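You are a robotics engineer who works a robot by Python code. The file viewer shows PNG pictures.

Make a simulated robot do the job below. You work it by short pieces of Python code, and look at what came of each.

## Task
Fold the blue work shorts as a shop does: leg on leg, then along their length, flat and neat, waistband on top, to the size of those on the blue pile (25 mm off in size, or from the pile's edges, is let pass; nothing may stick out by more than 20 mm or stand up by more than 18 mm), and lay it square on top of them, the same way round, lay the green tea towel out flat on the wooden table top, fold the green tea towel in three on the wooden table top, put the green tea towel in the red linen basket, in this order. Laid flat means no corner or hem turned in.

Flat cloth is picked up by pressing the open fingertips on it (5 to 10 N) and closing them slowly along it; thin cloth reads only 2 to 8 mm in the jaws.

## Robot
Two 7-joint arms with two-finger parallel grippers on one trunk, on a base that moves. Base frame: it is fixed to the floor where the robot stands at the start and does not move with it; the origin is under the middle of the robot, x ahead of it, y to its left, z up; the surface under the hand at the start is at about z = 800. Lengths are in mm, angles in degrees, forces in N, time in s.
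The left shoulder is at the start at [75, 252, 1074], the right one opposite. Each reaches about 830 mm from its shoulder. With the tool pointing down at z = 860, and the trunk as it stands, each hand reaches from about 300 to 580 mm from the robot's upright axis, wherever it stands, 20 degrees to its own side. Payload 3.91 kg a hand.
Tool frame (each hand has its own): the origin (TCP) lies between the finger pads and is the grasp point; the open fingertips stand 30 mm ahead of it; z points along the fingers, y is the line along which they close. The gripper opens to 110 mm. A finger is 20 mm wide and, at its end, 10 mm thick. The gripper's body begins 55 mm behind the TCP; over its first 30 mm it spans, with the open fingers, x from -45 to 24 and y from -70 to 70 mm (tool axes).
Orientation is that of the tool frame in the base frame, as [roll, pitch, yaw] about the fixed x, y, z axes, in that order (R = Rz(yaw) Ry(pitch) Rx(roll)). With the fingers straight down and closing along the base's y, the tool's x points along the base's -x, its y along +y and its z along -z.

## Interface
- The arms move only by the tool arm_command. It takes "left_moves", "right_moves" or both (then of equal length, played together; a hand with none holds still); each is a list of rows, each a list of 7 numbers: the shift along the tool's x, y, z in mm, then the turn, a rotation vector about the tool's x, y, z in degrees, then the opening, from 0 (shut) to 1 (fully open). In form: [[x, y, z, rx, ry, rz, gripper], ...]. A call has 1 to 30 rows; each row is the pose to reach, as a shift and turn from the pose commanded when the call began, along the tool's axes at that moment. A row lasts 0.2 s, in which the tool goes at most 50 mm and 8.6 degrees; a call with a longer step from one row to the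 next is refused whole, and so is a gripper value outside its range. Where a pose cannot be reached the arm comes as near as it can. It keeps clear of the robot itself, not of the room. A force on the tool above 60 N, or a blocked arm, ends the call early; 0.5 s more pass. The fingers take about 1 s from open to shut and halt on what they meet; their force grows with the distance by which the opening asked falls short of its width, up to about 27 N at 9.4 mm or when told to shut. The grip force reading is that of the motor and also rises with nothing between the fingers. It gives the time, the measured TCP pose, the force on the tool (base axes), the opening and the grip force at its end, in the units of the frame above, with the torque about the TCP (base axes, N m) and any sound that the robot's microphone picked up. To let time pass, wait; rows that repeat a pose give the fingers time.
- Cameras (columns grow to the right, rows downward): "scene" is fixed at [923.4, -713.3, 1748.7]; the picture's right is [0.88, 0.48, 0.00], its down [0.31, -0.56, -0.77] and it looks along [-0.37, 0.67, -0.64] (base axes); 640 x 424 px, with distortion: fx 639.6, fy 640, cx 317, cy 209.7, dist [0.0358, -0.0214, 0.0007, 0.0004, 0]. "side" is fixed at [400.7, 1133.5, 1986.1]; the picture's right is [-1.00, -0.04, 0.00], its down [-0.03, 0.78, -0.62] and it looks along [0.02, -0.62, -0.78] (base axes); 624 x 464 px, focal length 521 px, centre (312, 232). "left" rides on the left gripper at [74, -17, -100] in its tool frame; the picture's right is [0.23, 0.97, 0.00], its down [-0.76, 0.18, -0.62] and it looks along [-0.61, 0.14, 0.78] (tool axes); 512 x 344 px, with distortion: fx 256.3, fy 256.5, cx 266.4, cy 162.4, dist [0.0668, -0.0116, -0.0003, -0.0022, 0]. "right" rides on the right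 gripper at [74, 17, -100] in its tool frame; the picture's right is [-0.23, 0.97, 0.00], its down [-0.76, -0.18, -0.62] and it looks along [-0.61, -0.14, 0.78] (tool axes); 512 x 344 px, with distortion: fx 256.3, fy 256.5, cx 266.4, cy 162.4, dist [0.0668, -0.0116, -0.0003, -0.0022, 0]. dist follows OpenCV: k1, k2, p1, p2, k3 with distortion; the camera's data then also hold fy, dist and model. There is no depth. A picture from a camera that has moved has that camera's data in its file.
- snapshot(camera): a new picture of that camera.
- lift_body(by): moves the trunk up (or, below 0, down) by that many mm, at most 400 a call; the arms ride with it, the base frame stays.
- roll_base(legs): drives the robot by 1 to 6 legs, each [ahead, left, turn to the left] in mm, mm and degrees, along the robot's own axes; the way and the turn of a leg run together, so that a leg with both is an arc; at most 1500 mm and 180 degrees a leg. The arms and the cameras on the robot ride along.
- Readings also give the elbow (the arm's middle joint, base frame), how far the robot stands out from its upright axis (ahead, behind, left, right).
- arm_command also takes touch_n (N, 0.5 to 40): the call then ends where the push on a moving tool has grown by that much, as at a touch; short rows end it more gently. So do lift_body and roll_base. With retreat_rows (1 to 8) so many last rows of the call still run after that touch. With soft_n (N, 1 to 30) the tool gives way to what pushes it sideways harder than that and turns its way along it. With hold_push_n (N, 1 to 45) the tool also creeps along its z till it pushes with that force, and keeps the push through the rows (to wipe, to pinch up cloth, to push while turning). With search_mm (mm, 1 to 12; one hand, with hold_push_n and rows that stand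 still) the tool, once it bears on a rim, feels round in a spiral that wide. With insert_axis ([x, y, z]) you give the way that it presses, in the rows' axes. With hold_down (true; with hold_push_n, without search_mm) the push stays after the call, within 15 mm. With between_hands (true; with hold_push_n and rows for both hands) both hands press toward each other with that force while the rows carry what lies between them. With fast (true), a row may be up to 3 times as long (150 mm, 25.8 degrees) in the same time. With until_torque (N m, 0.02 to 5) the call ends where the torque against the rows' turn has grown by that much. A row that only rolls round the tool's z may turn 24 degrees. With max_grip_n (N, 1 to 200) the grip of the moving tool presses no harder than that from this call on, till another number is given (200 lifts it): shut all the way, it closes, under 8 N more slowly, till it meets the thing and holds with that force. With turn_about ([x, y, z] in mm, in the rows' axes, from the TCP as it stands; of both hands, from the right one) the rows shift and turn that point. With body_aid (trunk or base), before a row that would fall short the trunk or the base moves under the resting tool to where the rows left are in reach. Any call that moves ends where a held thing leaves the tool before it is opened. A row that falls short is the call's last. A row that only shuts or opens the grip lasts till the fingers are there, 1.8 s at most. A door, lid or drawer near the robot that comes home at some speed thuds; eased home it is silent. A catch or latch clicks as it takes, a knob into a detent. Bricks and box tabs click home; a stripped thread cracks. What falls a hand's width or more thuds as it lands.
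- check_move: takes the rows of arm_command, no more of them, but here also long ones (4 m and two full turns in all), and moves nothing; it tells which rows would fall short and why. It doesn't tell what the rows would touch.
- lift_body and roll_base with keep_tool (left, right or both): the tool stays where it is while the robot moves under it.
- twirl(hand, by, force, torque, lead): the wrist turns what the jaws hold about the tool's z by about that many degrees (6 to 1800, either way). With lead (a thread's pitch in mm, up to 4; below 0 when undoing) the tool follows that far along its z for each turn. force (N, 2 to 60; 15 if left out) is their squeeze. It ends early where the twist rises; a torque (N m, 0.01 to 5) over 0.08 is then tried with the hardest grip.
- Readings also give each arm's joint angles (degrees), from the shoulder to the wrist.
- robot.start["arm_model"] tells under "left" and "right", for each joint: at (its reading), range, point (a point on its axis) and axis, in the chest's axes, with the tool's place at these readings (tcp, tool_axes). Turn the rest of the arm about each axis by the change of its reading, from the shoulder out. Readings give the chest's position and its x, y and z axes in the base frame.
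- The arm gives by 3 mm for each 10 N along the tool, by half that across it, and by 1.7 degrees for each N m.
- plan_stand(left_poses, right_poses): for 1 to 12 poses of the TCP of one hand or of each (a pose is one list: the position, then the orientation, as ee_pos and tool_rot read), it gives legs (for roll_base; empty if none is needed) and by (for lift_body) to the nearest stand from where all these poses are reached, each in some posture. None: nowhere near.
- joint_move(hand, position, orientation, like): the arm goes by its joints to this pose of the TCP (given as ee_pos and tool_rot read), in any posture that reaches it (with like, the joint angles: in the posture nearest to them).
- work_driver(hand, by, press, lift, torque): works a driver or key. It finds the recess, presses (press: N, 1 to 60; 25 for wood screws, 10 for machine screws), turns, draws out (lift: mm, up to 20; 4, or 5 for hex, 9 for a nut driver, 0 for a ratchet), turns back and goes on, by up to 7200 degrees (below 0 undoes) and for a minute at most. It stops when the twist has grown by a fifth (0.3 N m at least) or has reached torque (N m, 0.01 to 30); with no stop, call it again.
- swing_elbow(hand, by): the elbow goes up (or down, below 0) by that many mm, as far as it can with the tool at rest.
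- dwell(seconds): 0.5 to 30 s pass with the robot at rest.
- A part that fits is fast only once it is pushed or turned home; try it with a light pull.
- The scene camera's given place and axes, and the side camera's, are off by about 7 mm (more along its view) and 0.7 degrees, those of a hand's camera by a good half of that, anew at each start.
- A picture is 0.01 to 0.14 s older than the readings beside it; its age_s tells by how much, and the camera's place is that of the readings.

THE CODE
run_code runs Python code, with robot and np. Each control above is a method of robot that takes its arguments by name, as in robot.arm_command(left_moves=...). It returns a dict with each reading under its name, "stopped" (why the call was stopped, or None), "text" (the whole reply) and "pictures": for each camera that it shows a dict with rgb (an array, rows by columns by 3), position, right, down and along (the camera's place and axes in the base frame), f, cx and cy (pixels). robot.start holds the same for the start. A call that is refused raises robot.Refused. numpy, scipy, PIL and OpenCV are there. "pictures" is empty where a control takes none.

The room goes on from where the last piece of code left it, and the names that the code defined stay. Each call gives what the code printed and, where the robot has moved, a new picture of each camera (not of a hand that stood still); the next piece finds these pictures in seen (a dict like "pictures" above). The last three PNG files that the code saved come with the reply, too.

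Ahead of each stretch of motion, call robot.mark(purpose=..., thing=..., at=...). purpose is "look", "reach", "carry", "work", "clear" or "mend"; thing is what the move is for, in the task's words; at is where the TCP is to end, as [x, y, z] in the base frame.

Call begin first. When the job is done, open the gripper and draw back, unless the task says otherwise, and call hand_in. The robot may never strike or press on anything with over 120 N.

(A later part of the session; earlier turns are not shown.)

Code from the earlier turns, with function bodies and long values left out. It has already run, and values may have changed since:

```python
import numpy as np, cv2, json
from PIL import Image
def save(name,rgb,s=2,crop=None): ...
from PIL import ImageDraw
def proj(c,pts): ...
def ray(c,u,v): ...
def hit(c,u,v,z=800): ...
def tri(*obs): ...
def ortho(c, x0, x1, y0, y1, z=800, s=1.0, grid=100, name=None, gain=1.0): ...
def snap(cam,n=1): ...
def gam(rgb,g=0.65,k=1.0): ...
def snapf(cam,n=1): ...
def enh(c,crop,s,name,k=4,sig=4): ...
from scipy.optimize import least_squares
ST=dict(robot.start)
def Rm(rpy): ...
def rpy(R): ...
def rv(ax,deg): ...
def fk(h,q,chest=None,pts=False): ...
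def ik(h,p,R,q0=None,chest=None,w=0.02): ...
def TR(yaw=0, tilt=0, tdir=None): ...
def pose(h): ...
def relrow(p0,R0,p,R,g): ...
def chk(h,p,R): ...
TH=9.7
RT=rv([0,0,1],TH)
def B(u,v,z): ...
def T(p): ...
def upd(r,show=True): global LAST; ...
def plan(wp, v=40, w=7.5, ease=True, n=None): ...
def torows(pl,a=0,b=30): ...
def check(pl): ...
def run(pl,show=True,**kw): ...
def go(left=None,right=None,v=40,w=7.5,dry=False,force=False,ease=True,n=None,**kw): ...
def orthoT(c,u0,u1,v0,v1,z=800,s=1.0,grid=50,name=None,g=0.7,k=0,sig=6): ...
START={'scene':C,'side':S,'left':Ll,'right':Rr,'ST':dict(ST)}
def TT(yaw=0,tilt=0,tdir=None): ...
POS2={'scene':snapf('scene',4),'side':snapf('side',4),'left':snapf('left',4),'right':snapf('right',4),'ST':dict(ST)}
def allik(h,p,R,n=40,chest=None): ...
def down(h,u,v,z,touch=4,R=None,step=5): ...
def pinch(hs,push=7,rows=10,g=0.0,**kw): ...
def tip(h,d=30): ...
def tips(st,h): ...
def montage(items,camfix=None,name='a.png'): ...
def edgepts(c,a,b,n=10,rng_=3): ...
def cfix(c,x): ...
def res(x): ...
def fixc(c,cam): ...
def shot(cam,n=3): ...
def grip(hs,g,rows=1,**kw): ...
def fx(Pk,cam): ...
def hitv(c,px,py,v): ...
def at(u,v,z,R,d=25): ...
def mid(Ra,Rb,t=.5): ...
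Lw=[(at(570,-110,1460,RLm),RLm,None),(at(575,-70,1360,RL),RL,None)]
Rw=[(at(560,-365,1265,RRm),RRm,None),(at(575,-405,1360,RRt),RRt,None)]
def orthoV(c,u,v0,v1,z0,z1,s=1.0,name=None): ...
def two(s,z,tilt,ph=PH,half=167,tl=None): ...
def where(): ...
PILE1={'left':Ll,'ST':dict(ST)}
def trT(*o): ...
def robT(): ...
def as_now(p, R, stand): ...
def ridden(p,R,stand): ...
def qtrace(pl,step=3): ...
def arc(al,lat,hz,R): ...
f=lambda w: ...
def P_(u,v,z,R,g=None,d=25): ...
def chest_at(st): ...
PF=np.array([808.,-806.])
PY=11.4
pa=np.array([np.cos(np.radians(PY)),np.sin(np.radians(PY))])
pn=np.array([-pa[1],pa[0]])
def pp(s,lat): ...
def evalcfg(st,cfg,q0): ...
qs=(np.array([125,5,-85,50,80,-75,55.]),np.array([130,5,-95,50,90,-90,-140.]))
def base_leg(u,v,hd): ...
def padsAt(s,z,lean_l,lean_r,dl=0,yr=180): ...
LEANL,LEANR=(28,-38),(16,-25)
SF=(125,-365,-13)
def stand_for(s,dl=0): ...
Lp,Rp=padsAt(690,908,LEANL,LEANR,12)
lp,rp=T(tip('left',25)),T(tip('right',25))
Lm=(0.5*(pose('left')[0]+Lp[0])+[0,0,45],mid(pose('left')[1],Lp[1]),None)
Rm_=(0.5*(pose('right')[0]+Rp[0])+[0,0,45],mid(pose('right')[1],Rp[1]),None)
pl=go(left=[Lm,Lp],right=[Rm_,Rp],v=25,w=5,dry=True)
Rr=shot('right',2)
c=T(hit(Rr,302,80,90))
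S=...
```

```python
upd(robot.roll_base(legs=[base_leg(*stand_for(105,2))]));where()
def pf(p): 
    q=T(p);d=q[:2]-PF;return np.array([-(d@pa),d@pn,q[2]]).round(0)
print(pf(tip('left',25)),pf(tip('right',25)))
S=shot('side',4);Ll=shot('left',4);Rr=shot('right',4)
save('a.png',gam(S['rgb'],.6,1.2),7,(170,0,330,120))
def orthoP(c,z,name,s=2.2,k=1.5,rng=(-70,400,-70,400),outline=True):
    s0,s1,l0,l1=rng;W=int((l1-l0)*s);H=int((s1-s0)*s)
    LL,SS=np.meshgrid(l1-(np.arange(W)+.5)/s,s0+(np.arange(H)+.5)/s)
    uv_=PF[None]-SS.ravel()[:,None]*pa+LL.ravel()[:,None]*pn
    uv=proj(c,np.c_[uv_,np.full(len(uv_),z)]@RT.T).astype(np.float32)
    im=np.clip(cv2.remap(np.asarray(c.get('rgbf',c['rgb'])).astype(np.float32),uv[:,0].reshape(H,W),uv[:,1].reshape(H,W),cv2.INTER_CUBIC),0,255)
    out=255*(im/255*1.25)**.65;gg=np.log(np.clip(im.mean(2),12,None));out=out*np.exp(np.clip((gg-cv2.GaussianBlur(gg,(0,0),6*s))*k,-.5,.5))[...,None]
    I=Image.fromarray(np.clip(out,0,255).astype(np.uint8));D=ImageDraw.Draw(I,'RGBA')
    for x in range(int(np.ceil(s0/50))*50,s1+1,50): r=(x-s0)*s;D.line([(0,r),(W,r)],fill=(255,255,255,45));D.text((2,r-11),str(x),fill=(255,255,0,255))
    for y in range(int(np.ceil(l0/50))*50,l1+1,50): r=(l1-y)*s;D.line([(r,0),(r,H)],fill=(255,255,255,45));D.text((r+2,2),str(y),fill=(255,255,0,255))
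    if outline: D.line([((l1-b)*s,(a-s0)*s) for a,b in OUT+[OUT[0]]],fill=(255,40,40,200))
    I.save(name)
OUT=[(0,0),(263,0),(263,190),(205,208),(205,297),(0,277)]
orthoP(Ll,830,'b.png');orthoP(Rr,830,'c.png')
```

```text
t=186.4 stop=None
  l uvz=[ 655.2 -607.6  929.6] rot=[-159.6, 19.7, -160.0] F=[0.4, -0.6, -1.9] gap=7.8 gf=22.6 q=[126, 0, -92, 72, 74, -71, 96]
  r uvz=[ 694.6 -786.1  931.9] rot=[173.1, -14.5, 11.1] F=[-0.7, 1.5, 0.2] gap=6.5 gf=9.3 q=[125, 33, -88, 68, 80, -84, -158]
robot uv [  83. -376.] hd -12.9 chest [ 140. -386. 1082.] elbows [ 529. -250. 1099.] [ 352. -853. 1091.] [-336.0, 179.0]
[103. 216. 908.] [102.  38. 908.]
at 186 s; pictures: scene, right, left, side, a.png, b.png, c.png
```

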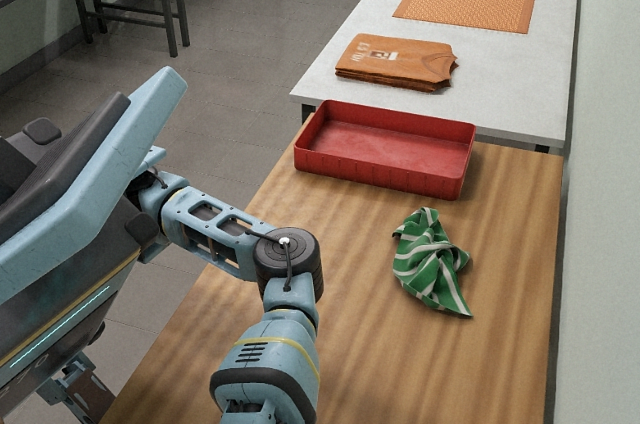

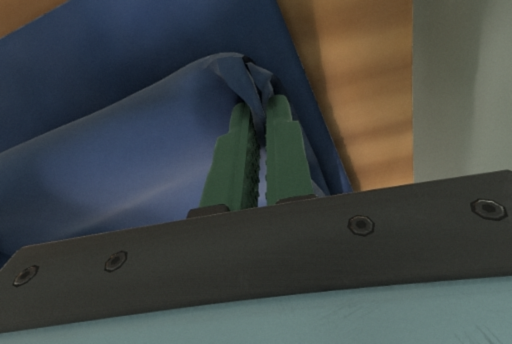

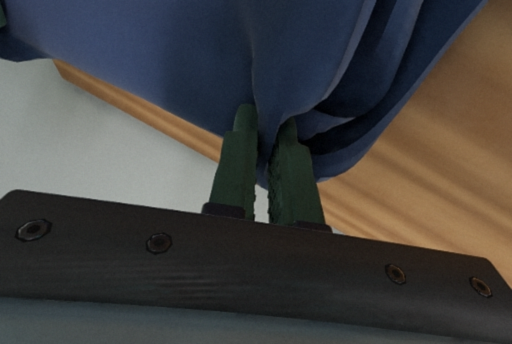

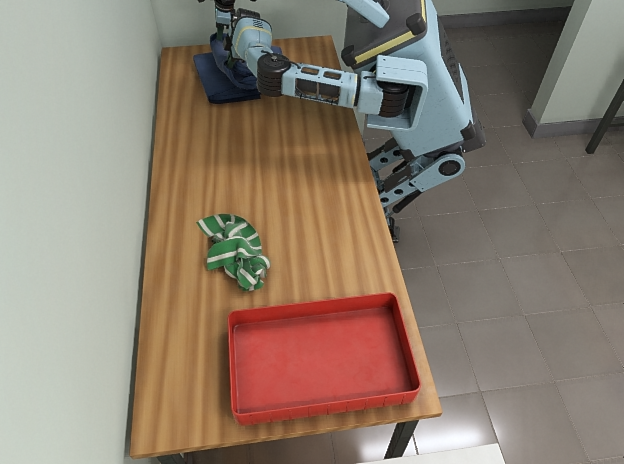

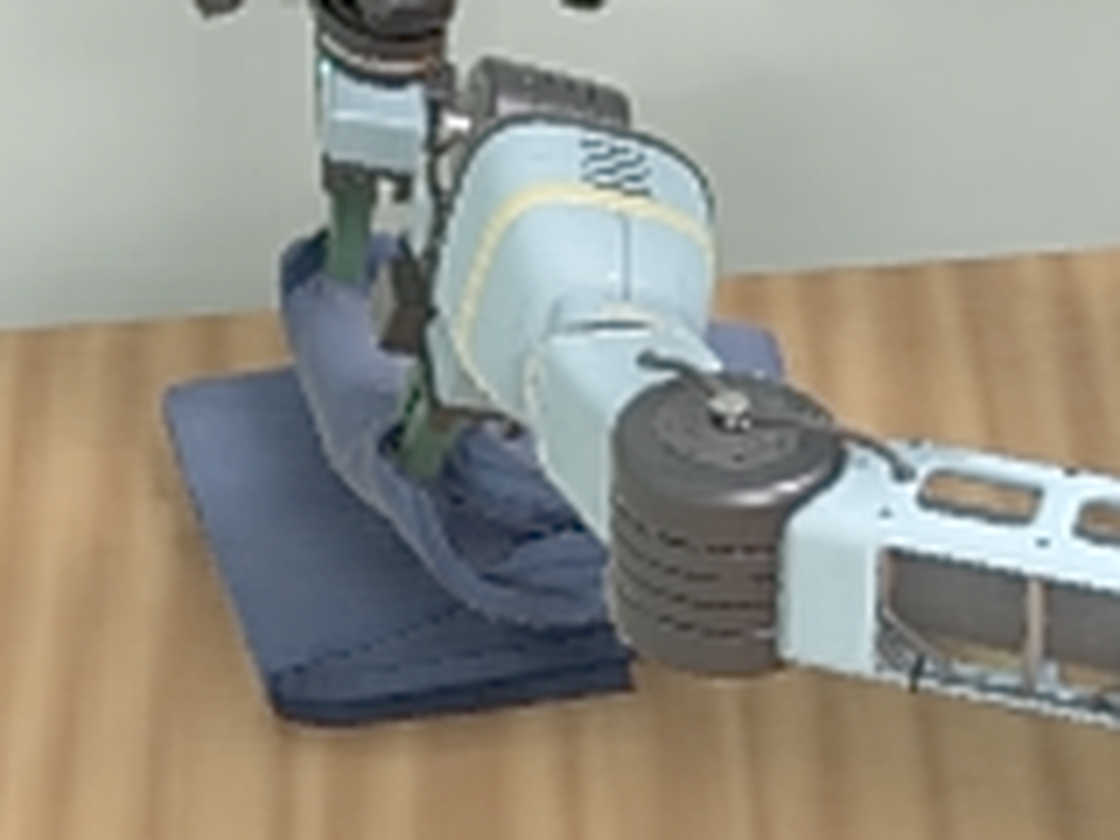

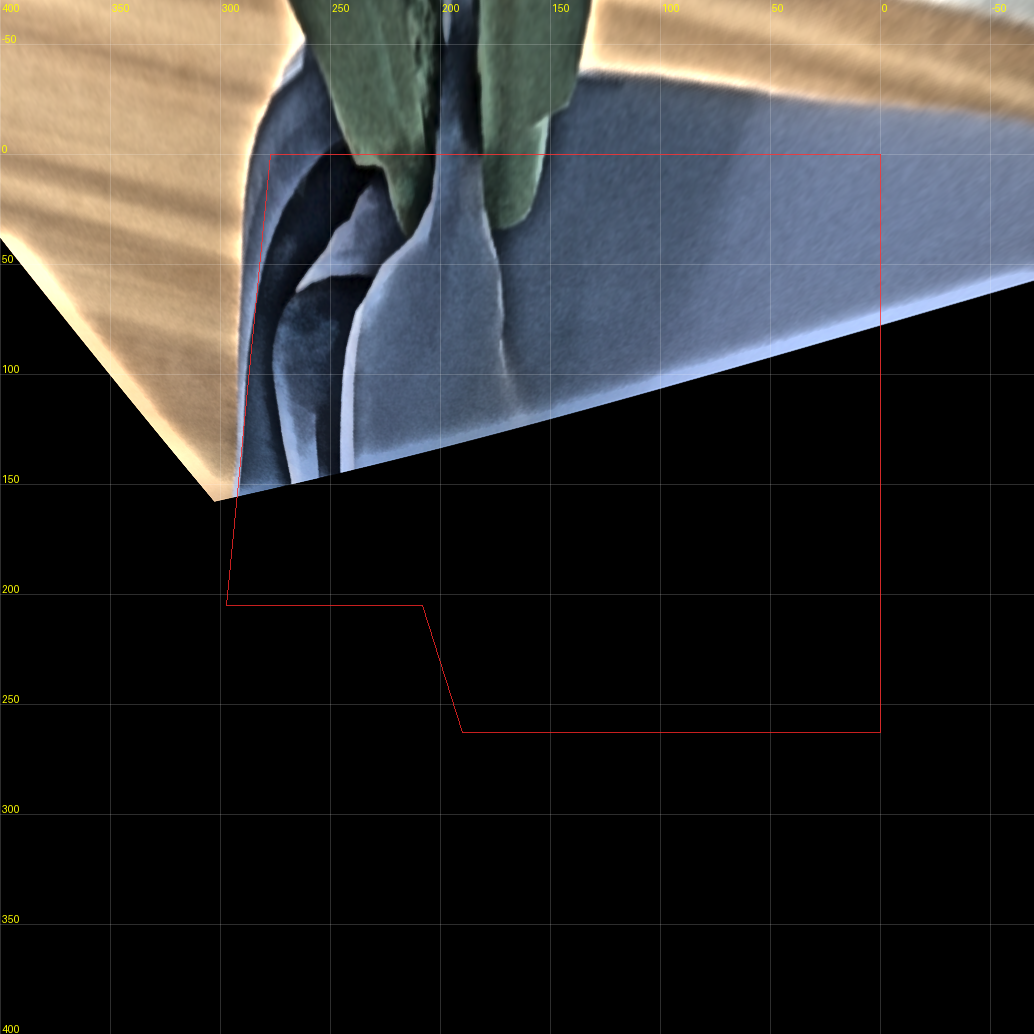

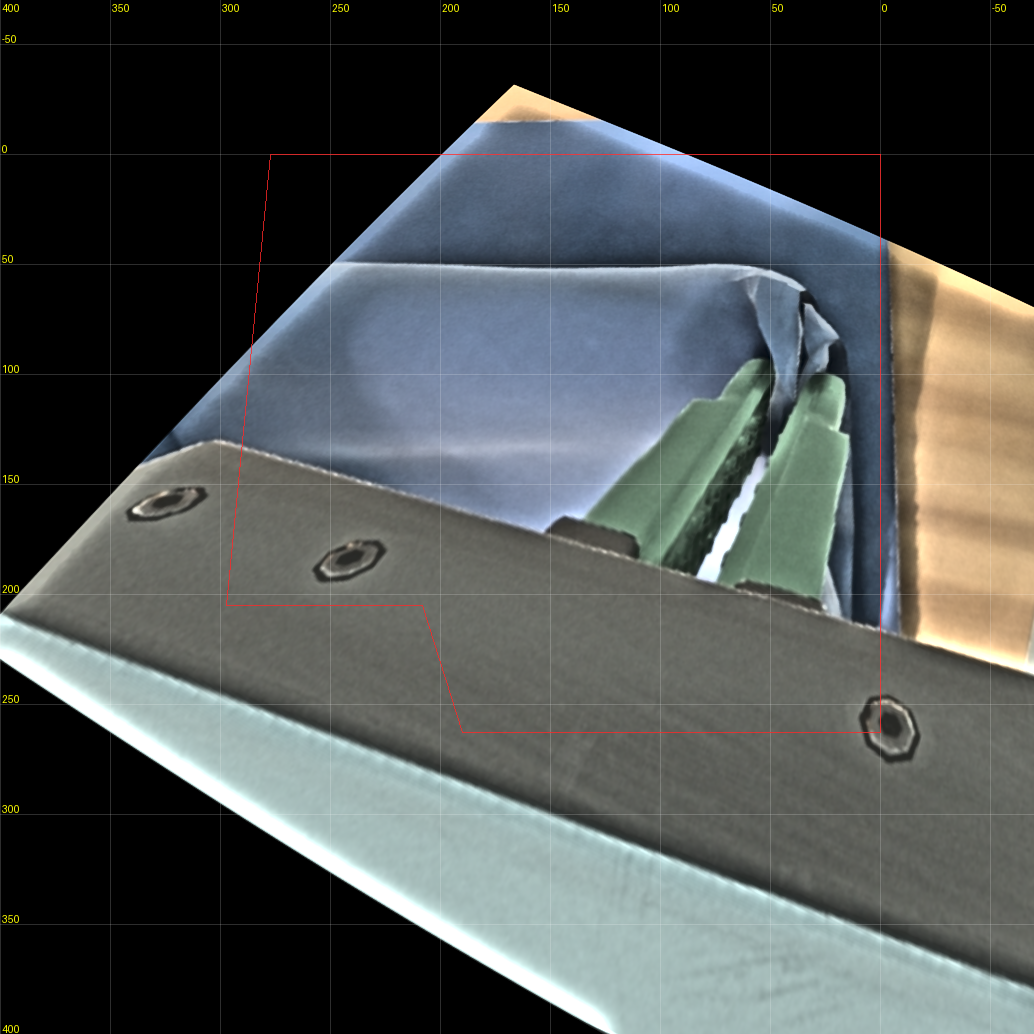

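```python
PILE3={'side':S,'left':Ll,'right':Rr,'ST':dict(ST)}
def fing_overlay(c,st,h,crop,s):
    I=Image.fromarray(gam(c['rgb'],.6,1.3)).crop(crop).resize(((crop[2]-crop[0])*s,(crop[3]-crop[1])*s),Image.BICUBIC);D=ImageDraw.Draw(I)
    p=np.array(st[h+'_ee_pos']);R=Rm(st[h+'_tool_rot']);g=st[h+'_finger_gap']
    for sg in(1,-1):
        pts=[p+R@np.array(x) for x in([10,sg*g/2,-10],[10,sg*g/2,30],[-10,sg*g/2,30],[-10,sg*g/2,-10])]
        D.line([tuple(a) for a in (proj(c,pts)-crop[:2]+.5)*s],fill=(255,0,0))
    return I
M=Image.new('RGB',(1400,1000))
M.paste(fing_overlay(START['right'],START['ST'],'right',(120,50,400,190),5),(0,0))
M.paste(fing_overlay(S,ST,'right',(205,20,245,60),7),(0,710));M.paste(fing_overlay(S,ST,'left',(210,45,250,85),7),(300,710))
M.save('a.png')
fing_overlay(START['left'],START['ST'],'left',(115,60,395,200),5).save('b.png')
```

```text
at 186 s; pictures: a.png, b.png
```

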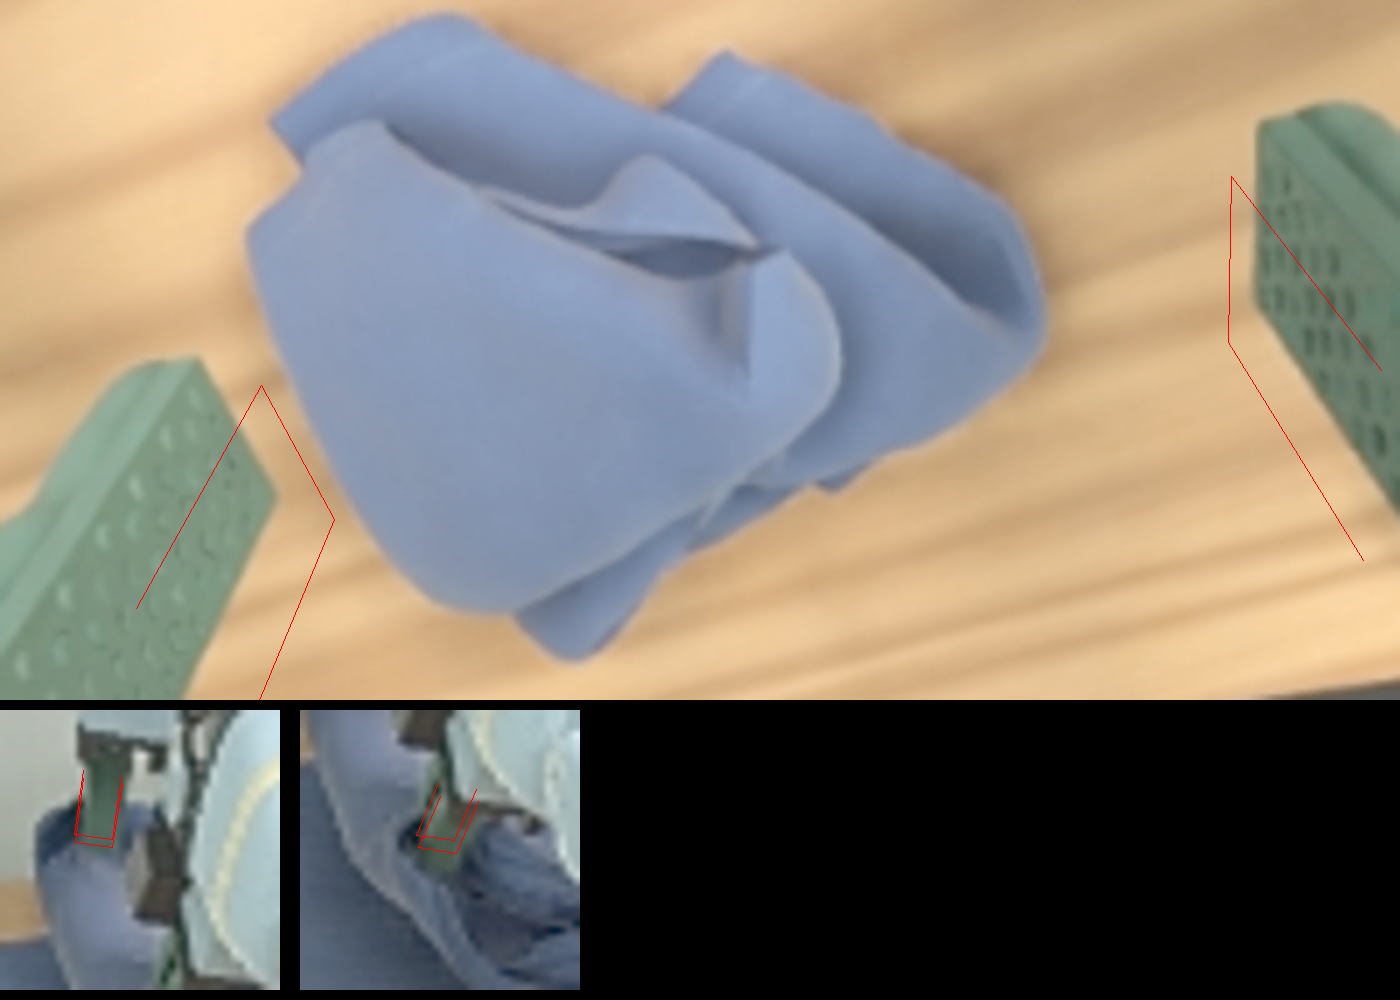

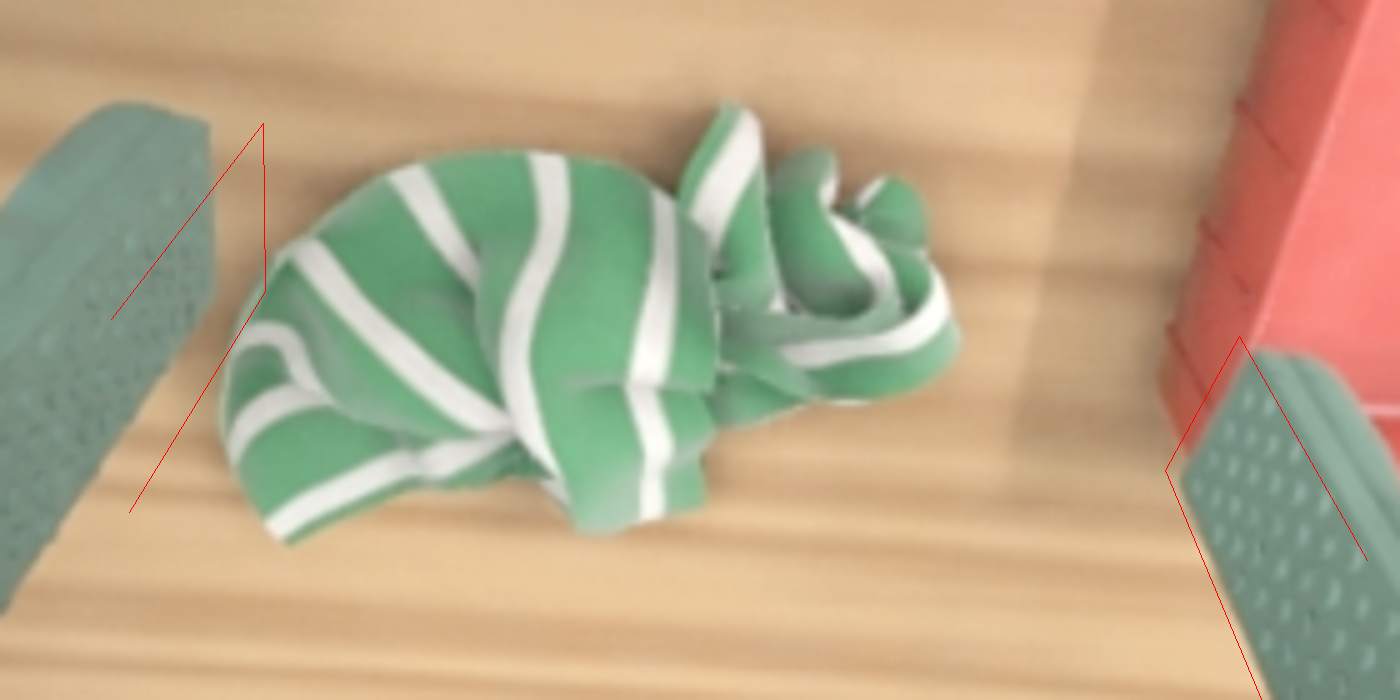

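```python
def px(o,s,*pts): return [(o[0]+x/s-.5,o[1]+y/s-.5) for x,y in pts]
HOBS={'right':[(110,px((120,50),5,(200,357),(275,495),(1258,122),(1254,298))),(81.5,px((130,0),4,(217,467),(270,578),(846,326),(850,470))),(64.8,px((100,0),3.5,(345,397),(391,495),(786,299),(790,405)))],
      'left':[(110,px((115,60),5,(209,123),(215,292),(1252,350),(1183,483))),(49,px((120,0),4,(396,400),(0,0),(773,477),(729,592))),(66,px((100,0),3.5,(357,332),(0,0),(797,428),(754,523)))]}
HCAL={}
for h in HOBS:
    c=START[h];p=np.array(START['ST'][h+'_ee_pos']);R=Rm(START['ST'][h+'_tool_rot'])
    ct=dict(c);ct['position']=R.T@(np.asarray(c['position'])-p)
    for k in('right','down','along'):ct[k]=R.T@np.asarray(c[k])
    def f(x):
        cc=cfix(ct,x[:6]);r=[]
        for g,o in HOBS[h]:
            for (sx,sg),uv in zip(((1,-1),(-1,-1),(1,1),(-1,1)),o):
                if uv[1]>0: r+=list(proj(cc,[sx*x[7],sg*(g+x[6])/2,30])[0]-uv)
        return np.r_[r,x[:3]/4,x[3:6]/.35,(x[7]-10)/.5]
    s=least_squares(f,np.r_[np.zeros(7),10]);print(h,s.x.round(2),np.abs(s.fun[:-7]).max().round(1));HCAL[h]=s.x[:6]
def hfix(c,st,h):
    if c.get('hfixed'): return c
    R=Rm(st[h+'_tool_rot']);x=HCAL[h];c=cfix(c,np.r_[R@x[:3],R@x[3:6]]);c['hfixed']=True;return c
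def shot(cam,n=3):
    c=snapf(cam,n)
    if cam in HCAL: return hfix(c,ST,cam)
    c=fixc(c,cam);c['fixed']=True;return c
orthoP(hfix(Rr,ST,'right'),830,'a.png',s=1.8)
orthoP(hfix(POS2['right'],POS2['ST'],'right'),828,'b.png',s=1.8)
orthoP(hfix(PILE1['left'],PILE1['ST'],'left'),828,'c.png',s=1.8)
```

```text
right [-7.07  0.84  4.2  -0.03 -0.1   0.    3.68  9.59] 2.6
left [-1.62  2.36  5.34  0.03  0.02  0.03  2.71  9.61] 1.2
at 186 s; pictures: a.png, b.png, c.png
```

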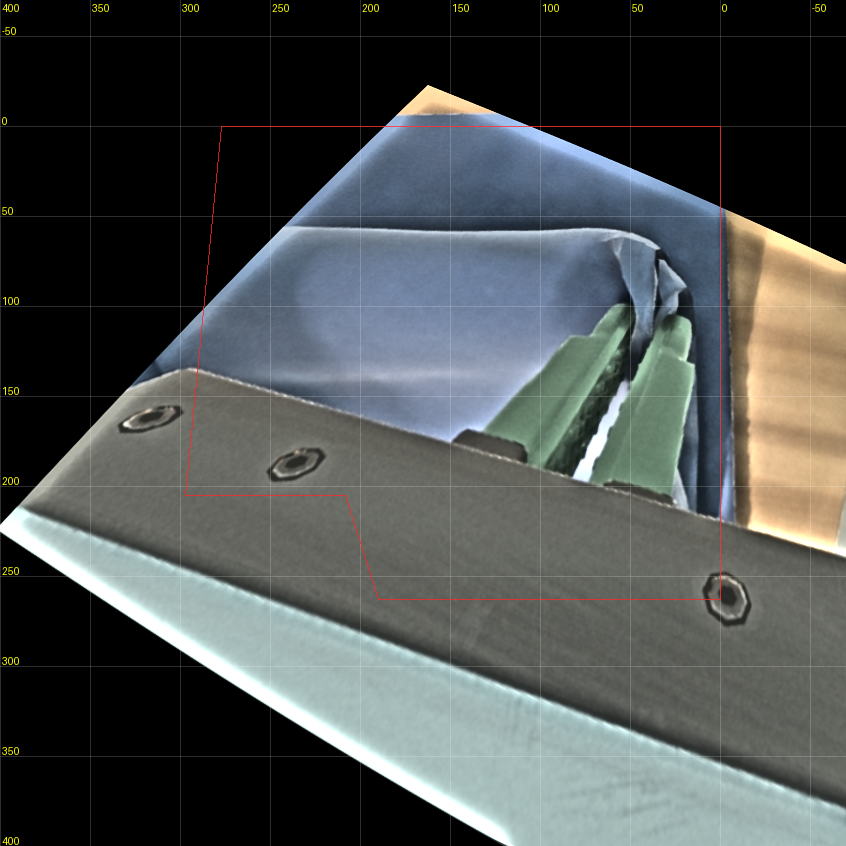

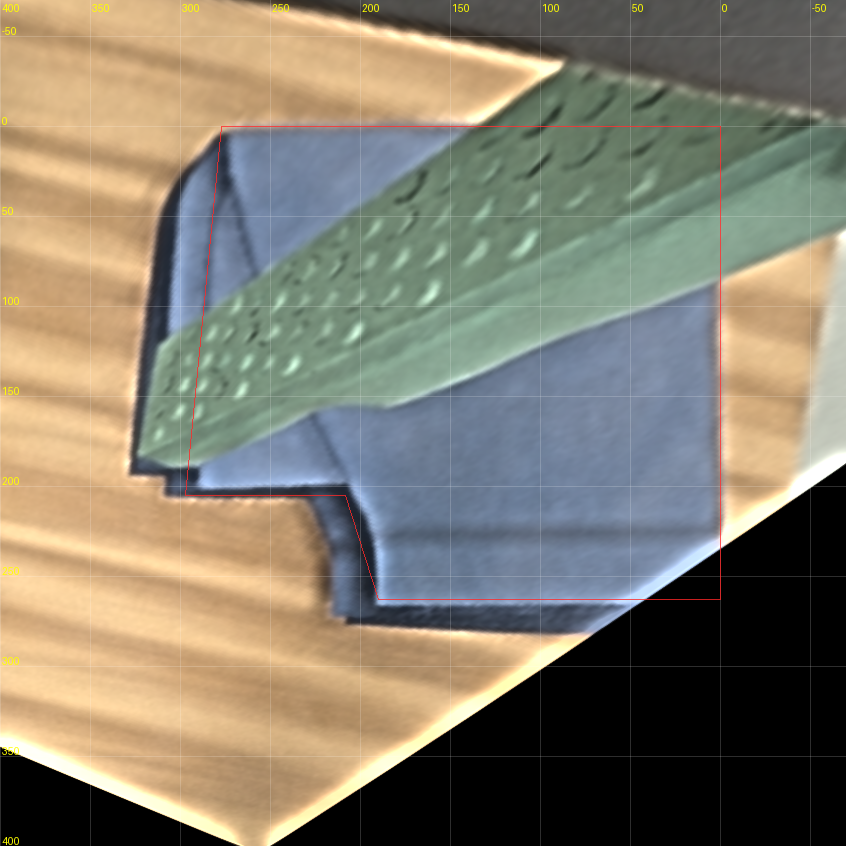

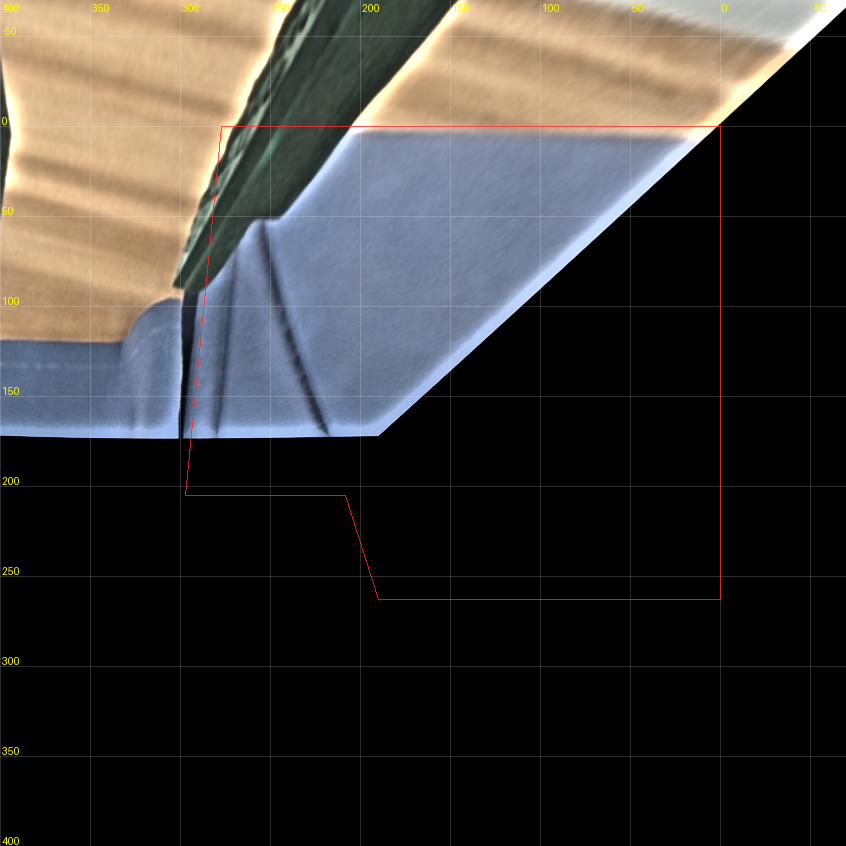

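```python
PF=PF+pa*3-pn*3
OUT=[(0,0),(268,0),(268,193),(203,211),(203,292),(0,280)]
def padsAt(s,z,lean_l,lean_r,dl=0,yr=180):
    return P_(*pp(s,216+dl),z,TT(PY-5,*lean_l)),P_(*pp(s,38+dl),z,TT(yr,*lean_r))
Lp,Rp=padsAt(75,872,(19,-62),(9,-25),0,182)
go(left=[Lp],right=[Rp],v=12,w=3)
x,y,h=ST['robot x, y, heading'];c=T([x,y,0])[:2]+pa*45
upd(robot.roll_base(legs=[base_leg(c[0],c[1],h-TH)]));where()
print(pf(tip('left',25)),pf(tip('right',25)))
S=shot('side',4);Ll=shot('left',4);Rr=shot('right',4)
save('a.png',gam(S['rgb'],.6,1.2),7,(170,0,330,120))
orthoP(Ll,835,'b.png',s=1.8);orthoP(Rr,835,'c.png',s=1.8)
```

```text
t=188.0 stop=None
  l uvz=[ 690.3 -604.   896.1] rot=[-162.2, 7.0, -162.9] F=[0.0, -1.1, -0.8] gap=7.8 gf=22.9 q=[121, -5, -87, 50, 85, -73, 75]
  r uvz=[ 726.2 -783.9  897.3] rot=[175.7, -8.0, 12.0] F=[-1.7, 0.9, 0.4] gap=6.5 gf=9.6 q=[122, 22, -88, 45, 83, -85, -171]
   left joints allow a turn about the tool's z of: [240.0, -100.0] | right joints allow a turn about the tool's z of: [340.0, 0.0]
t=189.5 stop=None
  l uvz=[ 733.7 -594.6  896.8] rot=[-162.2, 7.1, -162.8] F=[0.5, -0.8, -1.0] gap=7.8 gf=23.3 q=[121, -5, -87, 51, 85, -73, 75]
  r uvz=[ 769.6 -774.3  897.6] rot=[175.8, -8.2, 12.0] F=[-0.5, 1.1, 0.5] gap=6.5 gf=9.6 q=[122, 22, -88, 45, 83, -85, -171]
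robot uv [ 128. -365.] hd -12.8 chest [ 183. -377. 1083.] elbows [ 563. -266. 1068.] [ 435. -790. 1075.] [-336.0, 179.0]
[ 32. 217. 873.] [ 31.  39. 873.]
at 189 s; pictures: scene, right, left, side, a.png, b.png, c.png
```

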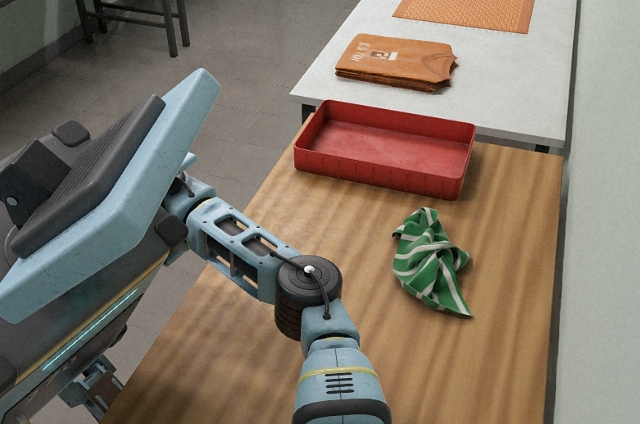

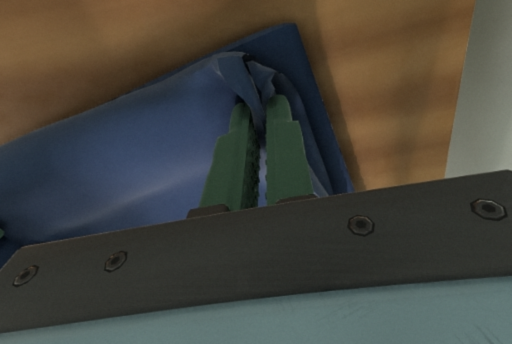

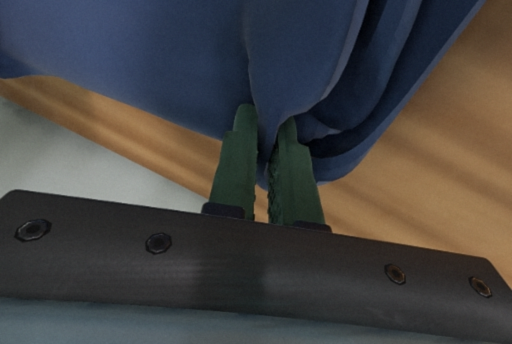

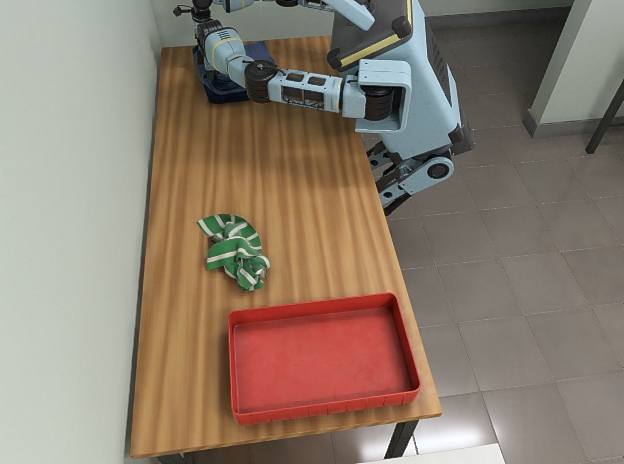

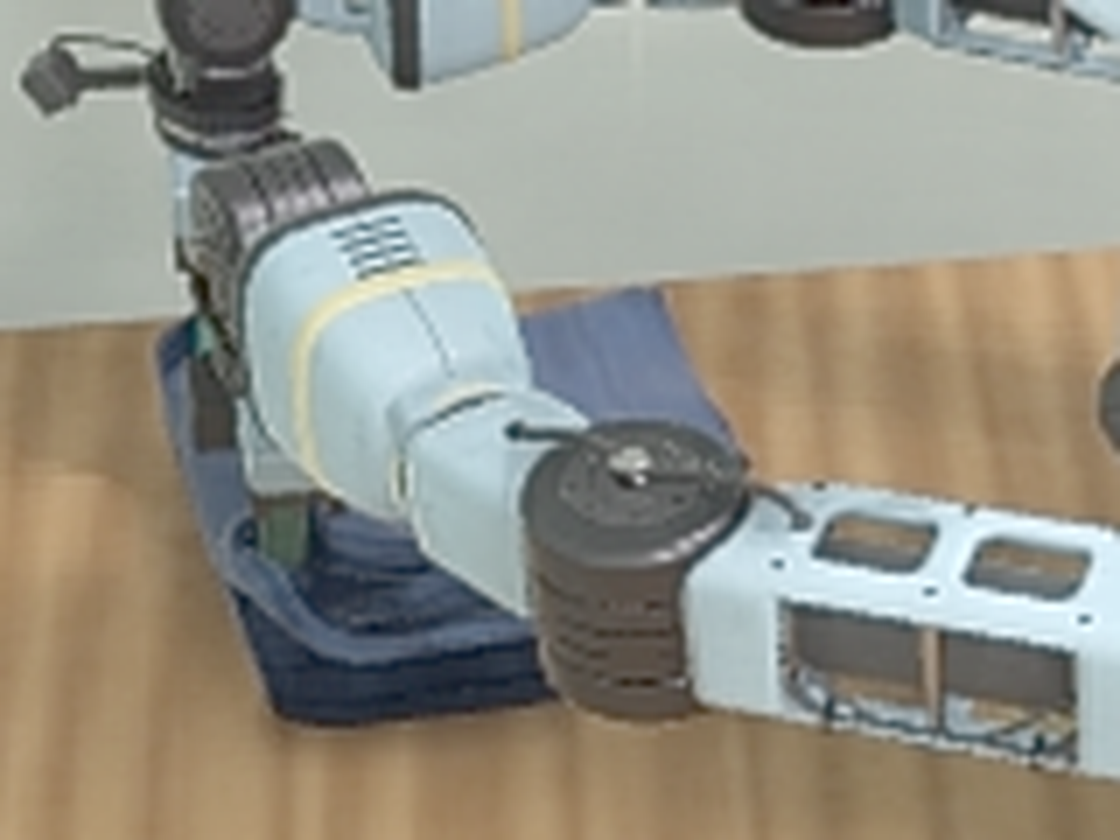

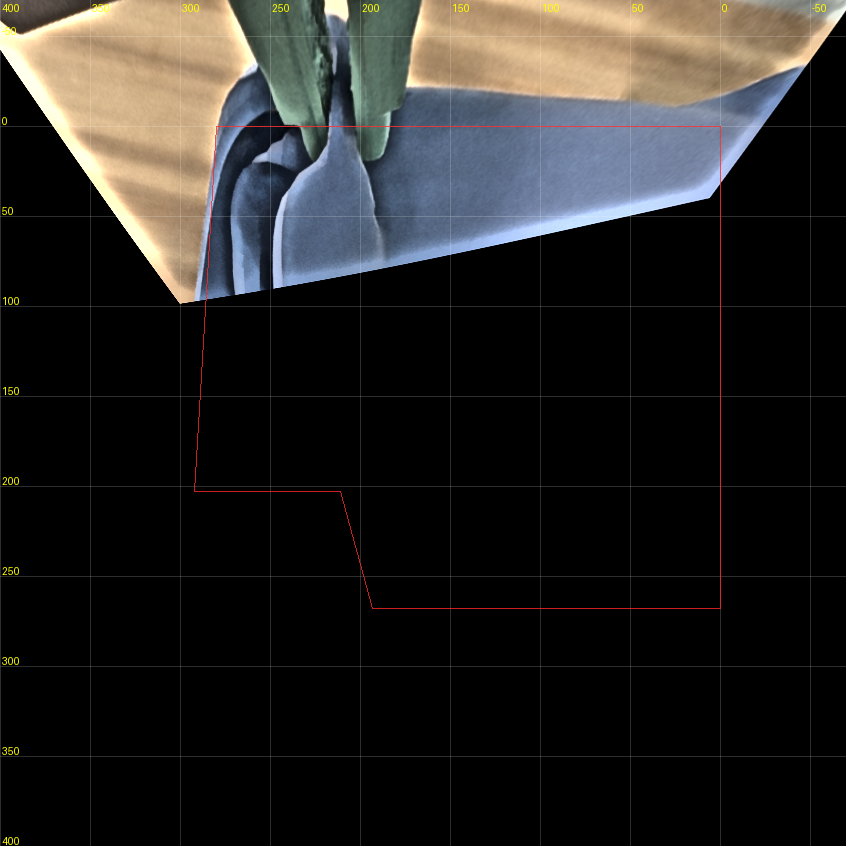

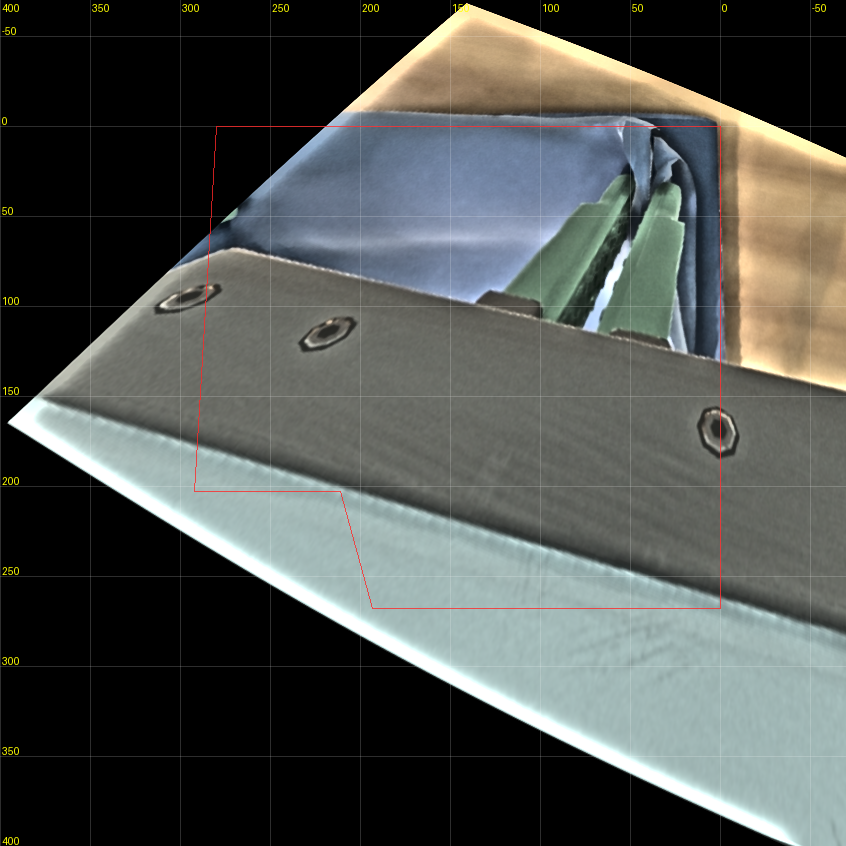

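```python
S=shot('side',10)
for z in(835,850,865): print(z,pf(hit(S,264,40.8,z)),pf(hit(S,276,66,z)),pf(hit(S,192.3,49,z)))
orthoP(S,850,'a.png',s=2,rng=(-70,380,-90,380))
```

```text
835 [289.   3. 835.] [285. 185. 835.] [  8. -32. 835.]
850 [283.  28. 850.] [279. 208. 850.] [  6.  -7. 850.]
865 [277.  52. 865.] [273. 230. 865.] [  4.  18. 865.]
at 189 s; pictures: a.png
```

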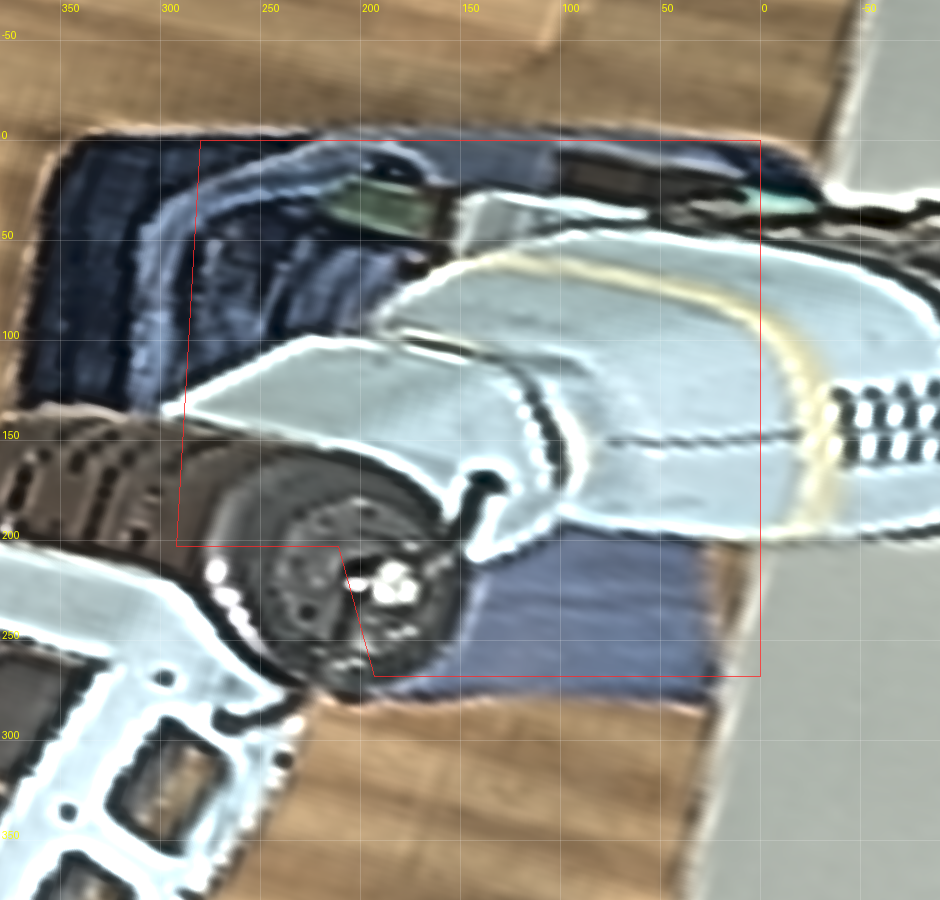

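```python
Lp,Rp=padsAt(25,860,(15,-85),(3,-60),-4,170)
go(left=[Lp],right=[Rp],v=8,w=3)
robot.mark(purpose='clear',thing='blue work shorts',at=P_(*pp(150,40),1000,TT(170))[0].tolist())
grip(['left','right'],0.3,rows=4)
lp,rp=T(tip('left',25)),T(tip('right',25))
Lw=[P_(lp[0]-4,lp[1]+8,920,TT(5,16,-80),0.4),P_(*pp(170,330),1010,TT(-40,12,-60),0.6)]
Rw=[P_(rp[0]-6,rp[1],920,TT(165,6,-40),0.4),P_(*pp(130,40),1010,TT(140,8,-40),0.6)]
go(left=Lw,right=Rw,v=30);where()
S=shot('side',6);Ll=shot('left',4);Rr=shot('right',4)
save('a.png',gam(S['rgb'],.6,1.2),7,(170,0,330,120))
orthoP(Ll,848,'b.png',s=1.8);orthoP(Rr,848,'c.png',s=1.8)
```

```text
rows 6 CHECK: right hand would fall short: row 5, 6 (row 5: joint 7 at its end (1 is at the shoulder); short by 4.0 mm and 2.0 degrees; the last pose is in reach with the trunk moved by -50.0 mm; with body_aid the robot looks for a place from which the rows are in reach)
Traceback (most recent call last):
  File "code68", line 3, in <module>
    go(left=[Lp],right=[Rp],v=8,w=3)
    ~~^^^^^^^^^^^^^^^^^^^^^^^^^^^^^^
  File "code7", line 74, in go
    if not dry: raise RuntimeError('not run')
                ^^^^^^^^^^^^^^^^^^^^^^^^^^^^^
RuntimeError: not run
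at 189 s; pictures: scene, side
```

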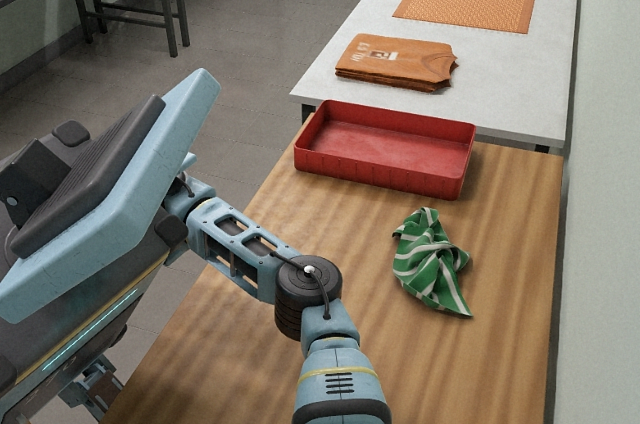

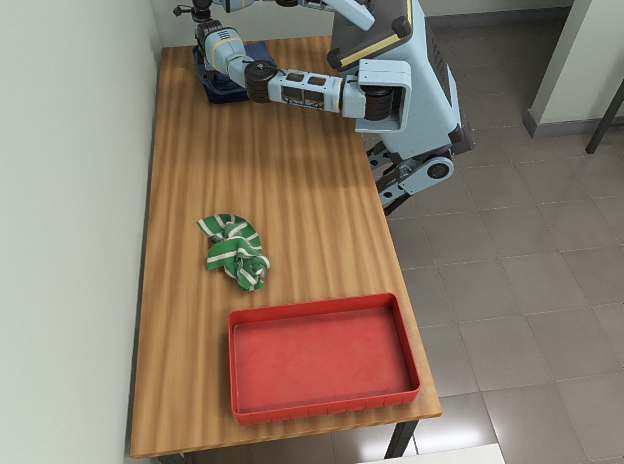

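```python
Lp,Rp=padsAt(25,860,(15,-80),(6,-40),-4,171)
go(left=[Lp],right=[Rp],v=8,w=3)
robot.mark(purpose='clear',thing='blue work shorts',at=P_(*pp(60,70),1040,TT(160))[0].tolist())
grip(['left','right'],0.3,rows=4)
lp,rp=T(tip('left',25)),T(tip('right',25))
Lw=[P_(lp[0]-4,lp[1]+8,920,TT(3,17,-75),0.4),P_(*pp(130,330),1010,TT(-60,10,-70),0.9)]
Rw=[P_(rp[0]-6,rp[1],920,TT(165,9,-30),0.4),P_(*pp(60,70),1040,TT(160,12,-10),0.9)]
go(left=Lw,right=Rw,v=30);where()
S=shot('side',6);Ll=shot('left',4);Rr=shot('right',4)
save('a.png',gam(S['rgb'],.6,1.2),7,(170,0,330,120))
orthoP(Ll,848,'b.png',s=1.8);orthoP(Rr,848,'c.png',s=1.8)
```

```text
t=191.1 stop=None
  l uvz=[ 744.5 -598.7  884.4] rot=[-165.0, 0.9, -163.8] F=[0.7, -0.5, -0.3] gap=7.8 gf=23.2 q=[120, -14, -84, 29, 90, -78, 62]
  r uvz=[ 778.6 -776.9  885. ] rot=[176.9, -4.9, 0.9] F=[-1.3, 1.8, 1.1] gap=6.5 gf=8.4 q=[121, 13, -87, 28, 83, -87, -169]
   left joints allow a turn about the tool's z of: [230.0, -110.0] | right joints allow a turn about the tool's z of: [340.0, 0.0]
t=198.4 stop=None
  l uvz=[ 745.1 -599.   883.4] rot=[-165.0, 0.9, -163.8] F=[0.4, 0.3, -0.1] gap=33.2 gf=0.1 q=[120, -14, -84, 28, 90, -78, 61]
  r uvz=[ 779.7 -777.8  885.2] rot=[177.0, -4.9, 0.9] F=[-0.3, 0.0, 0.9] gap=32.5 gf=0.0 q=[121, 12, -87, 27, 83, -87, -170]
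   left joints allow a turn about the tool's z of: [230.0, -110.0] | right joints allow a turn about the tool's z of: [340.0, 0.0]
t=201.5 stop=None
  l uvz=[ 616.7 -505.9 1034.7] rot=[-178.4, 9.9, 129.9] F=[0.4, 0.0, -0.1] gap=99.8 gf=0.0 q=[131, 10, -78, 86, 95, -95, 30]
  r uvz=[ 733.2 -749.4 1063.3] rot=[-178.1, -11.9, -10.6] F=[-0.4, 0.0, 0.3] gap=97.3 gf=0.0 q=[134, 27, -81, 58, 86, -98, -142]
   left joints allow a turn about the tool's z of: [200.0, -140.0] | right joints allow a turn about the tool's z of: [310.0, -30.0]
robot uv [ 128. -365.] hd -12.8 chest [ 183. -377. 1086.] elbows [ 581. -179. 1140.] [ 411. -813. 1150.] [-336.0, 179.0]
at 202 s; pictures: scene, right, left, side, a.png, b.png, c.png
```

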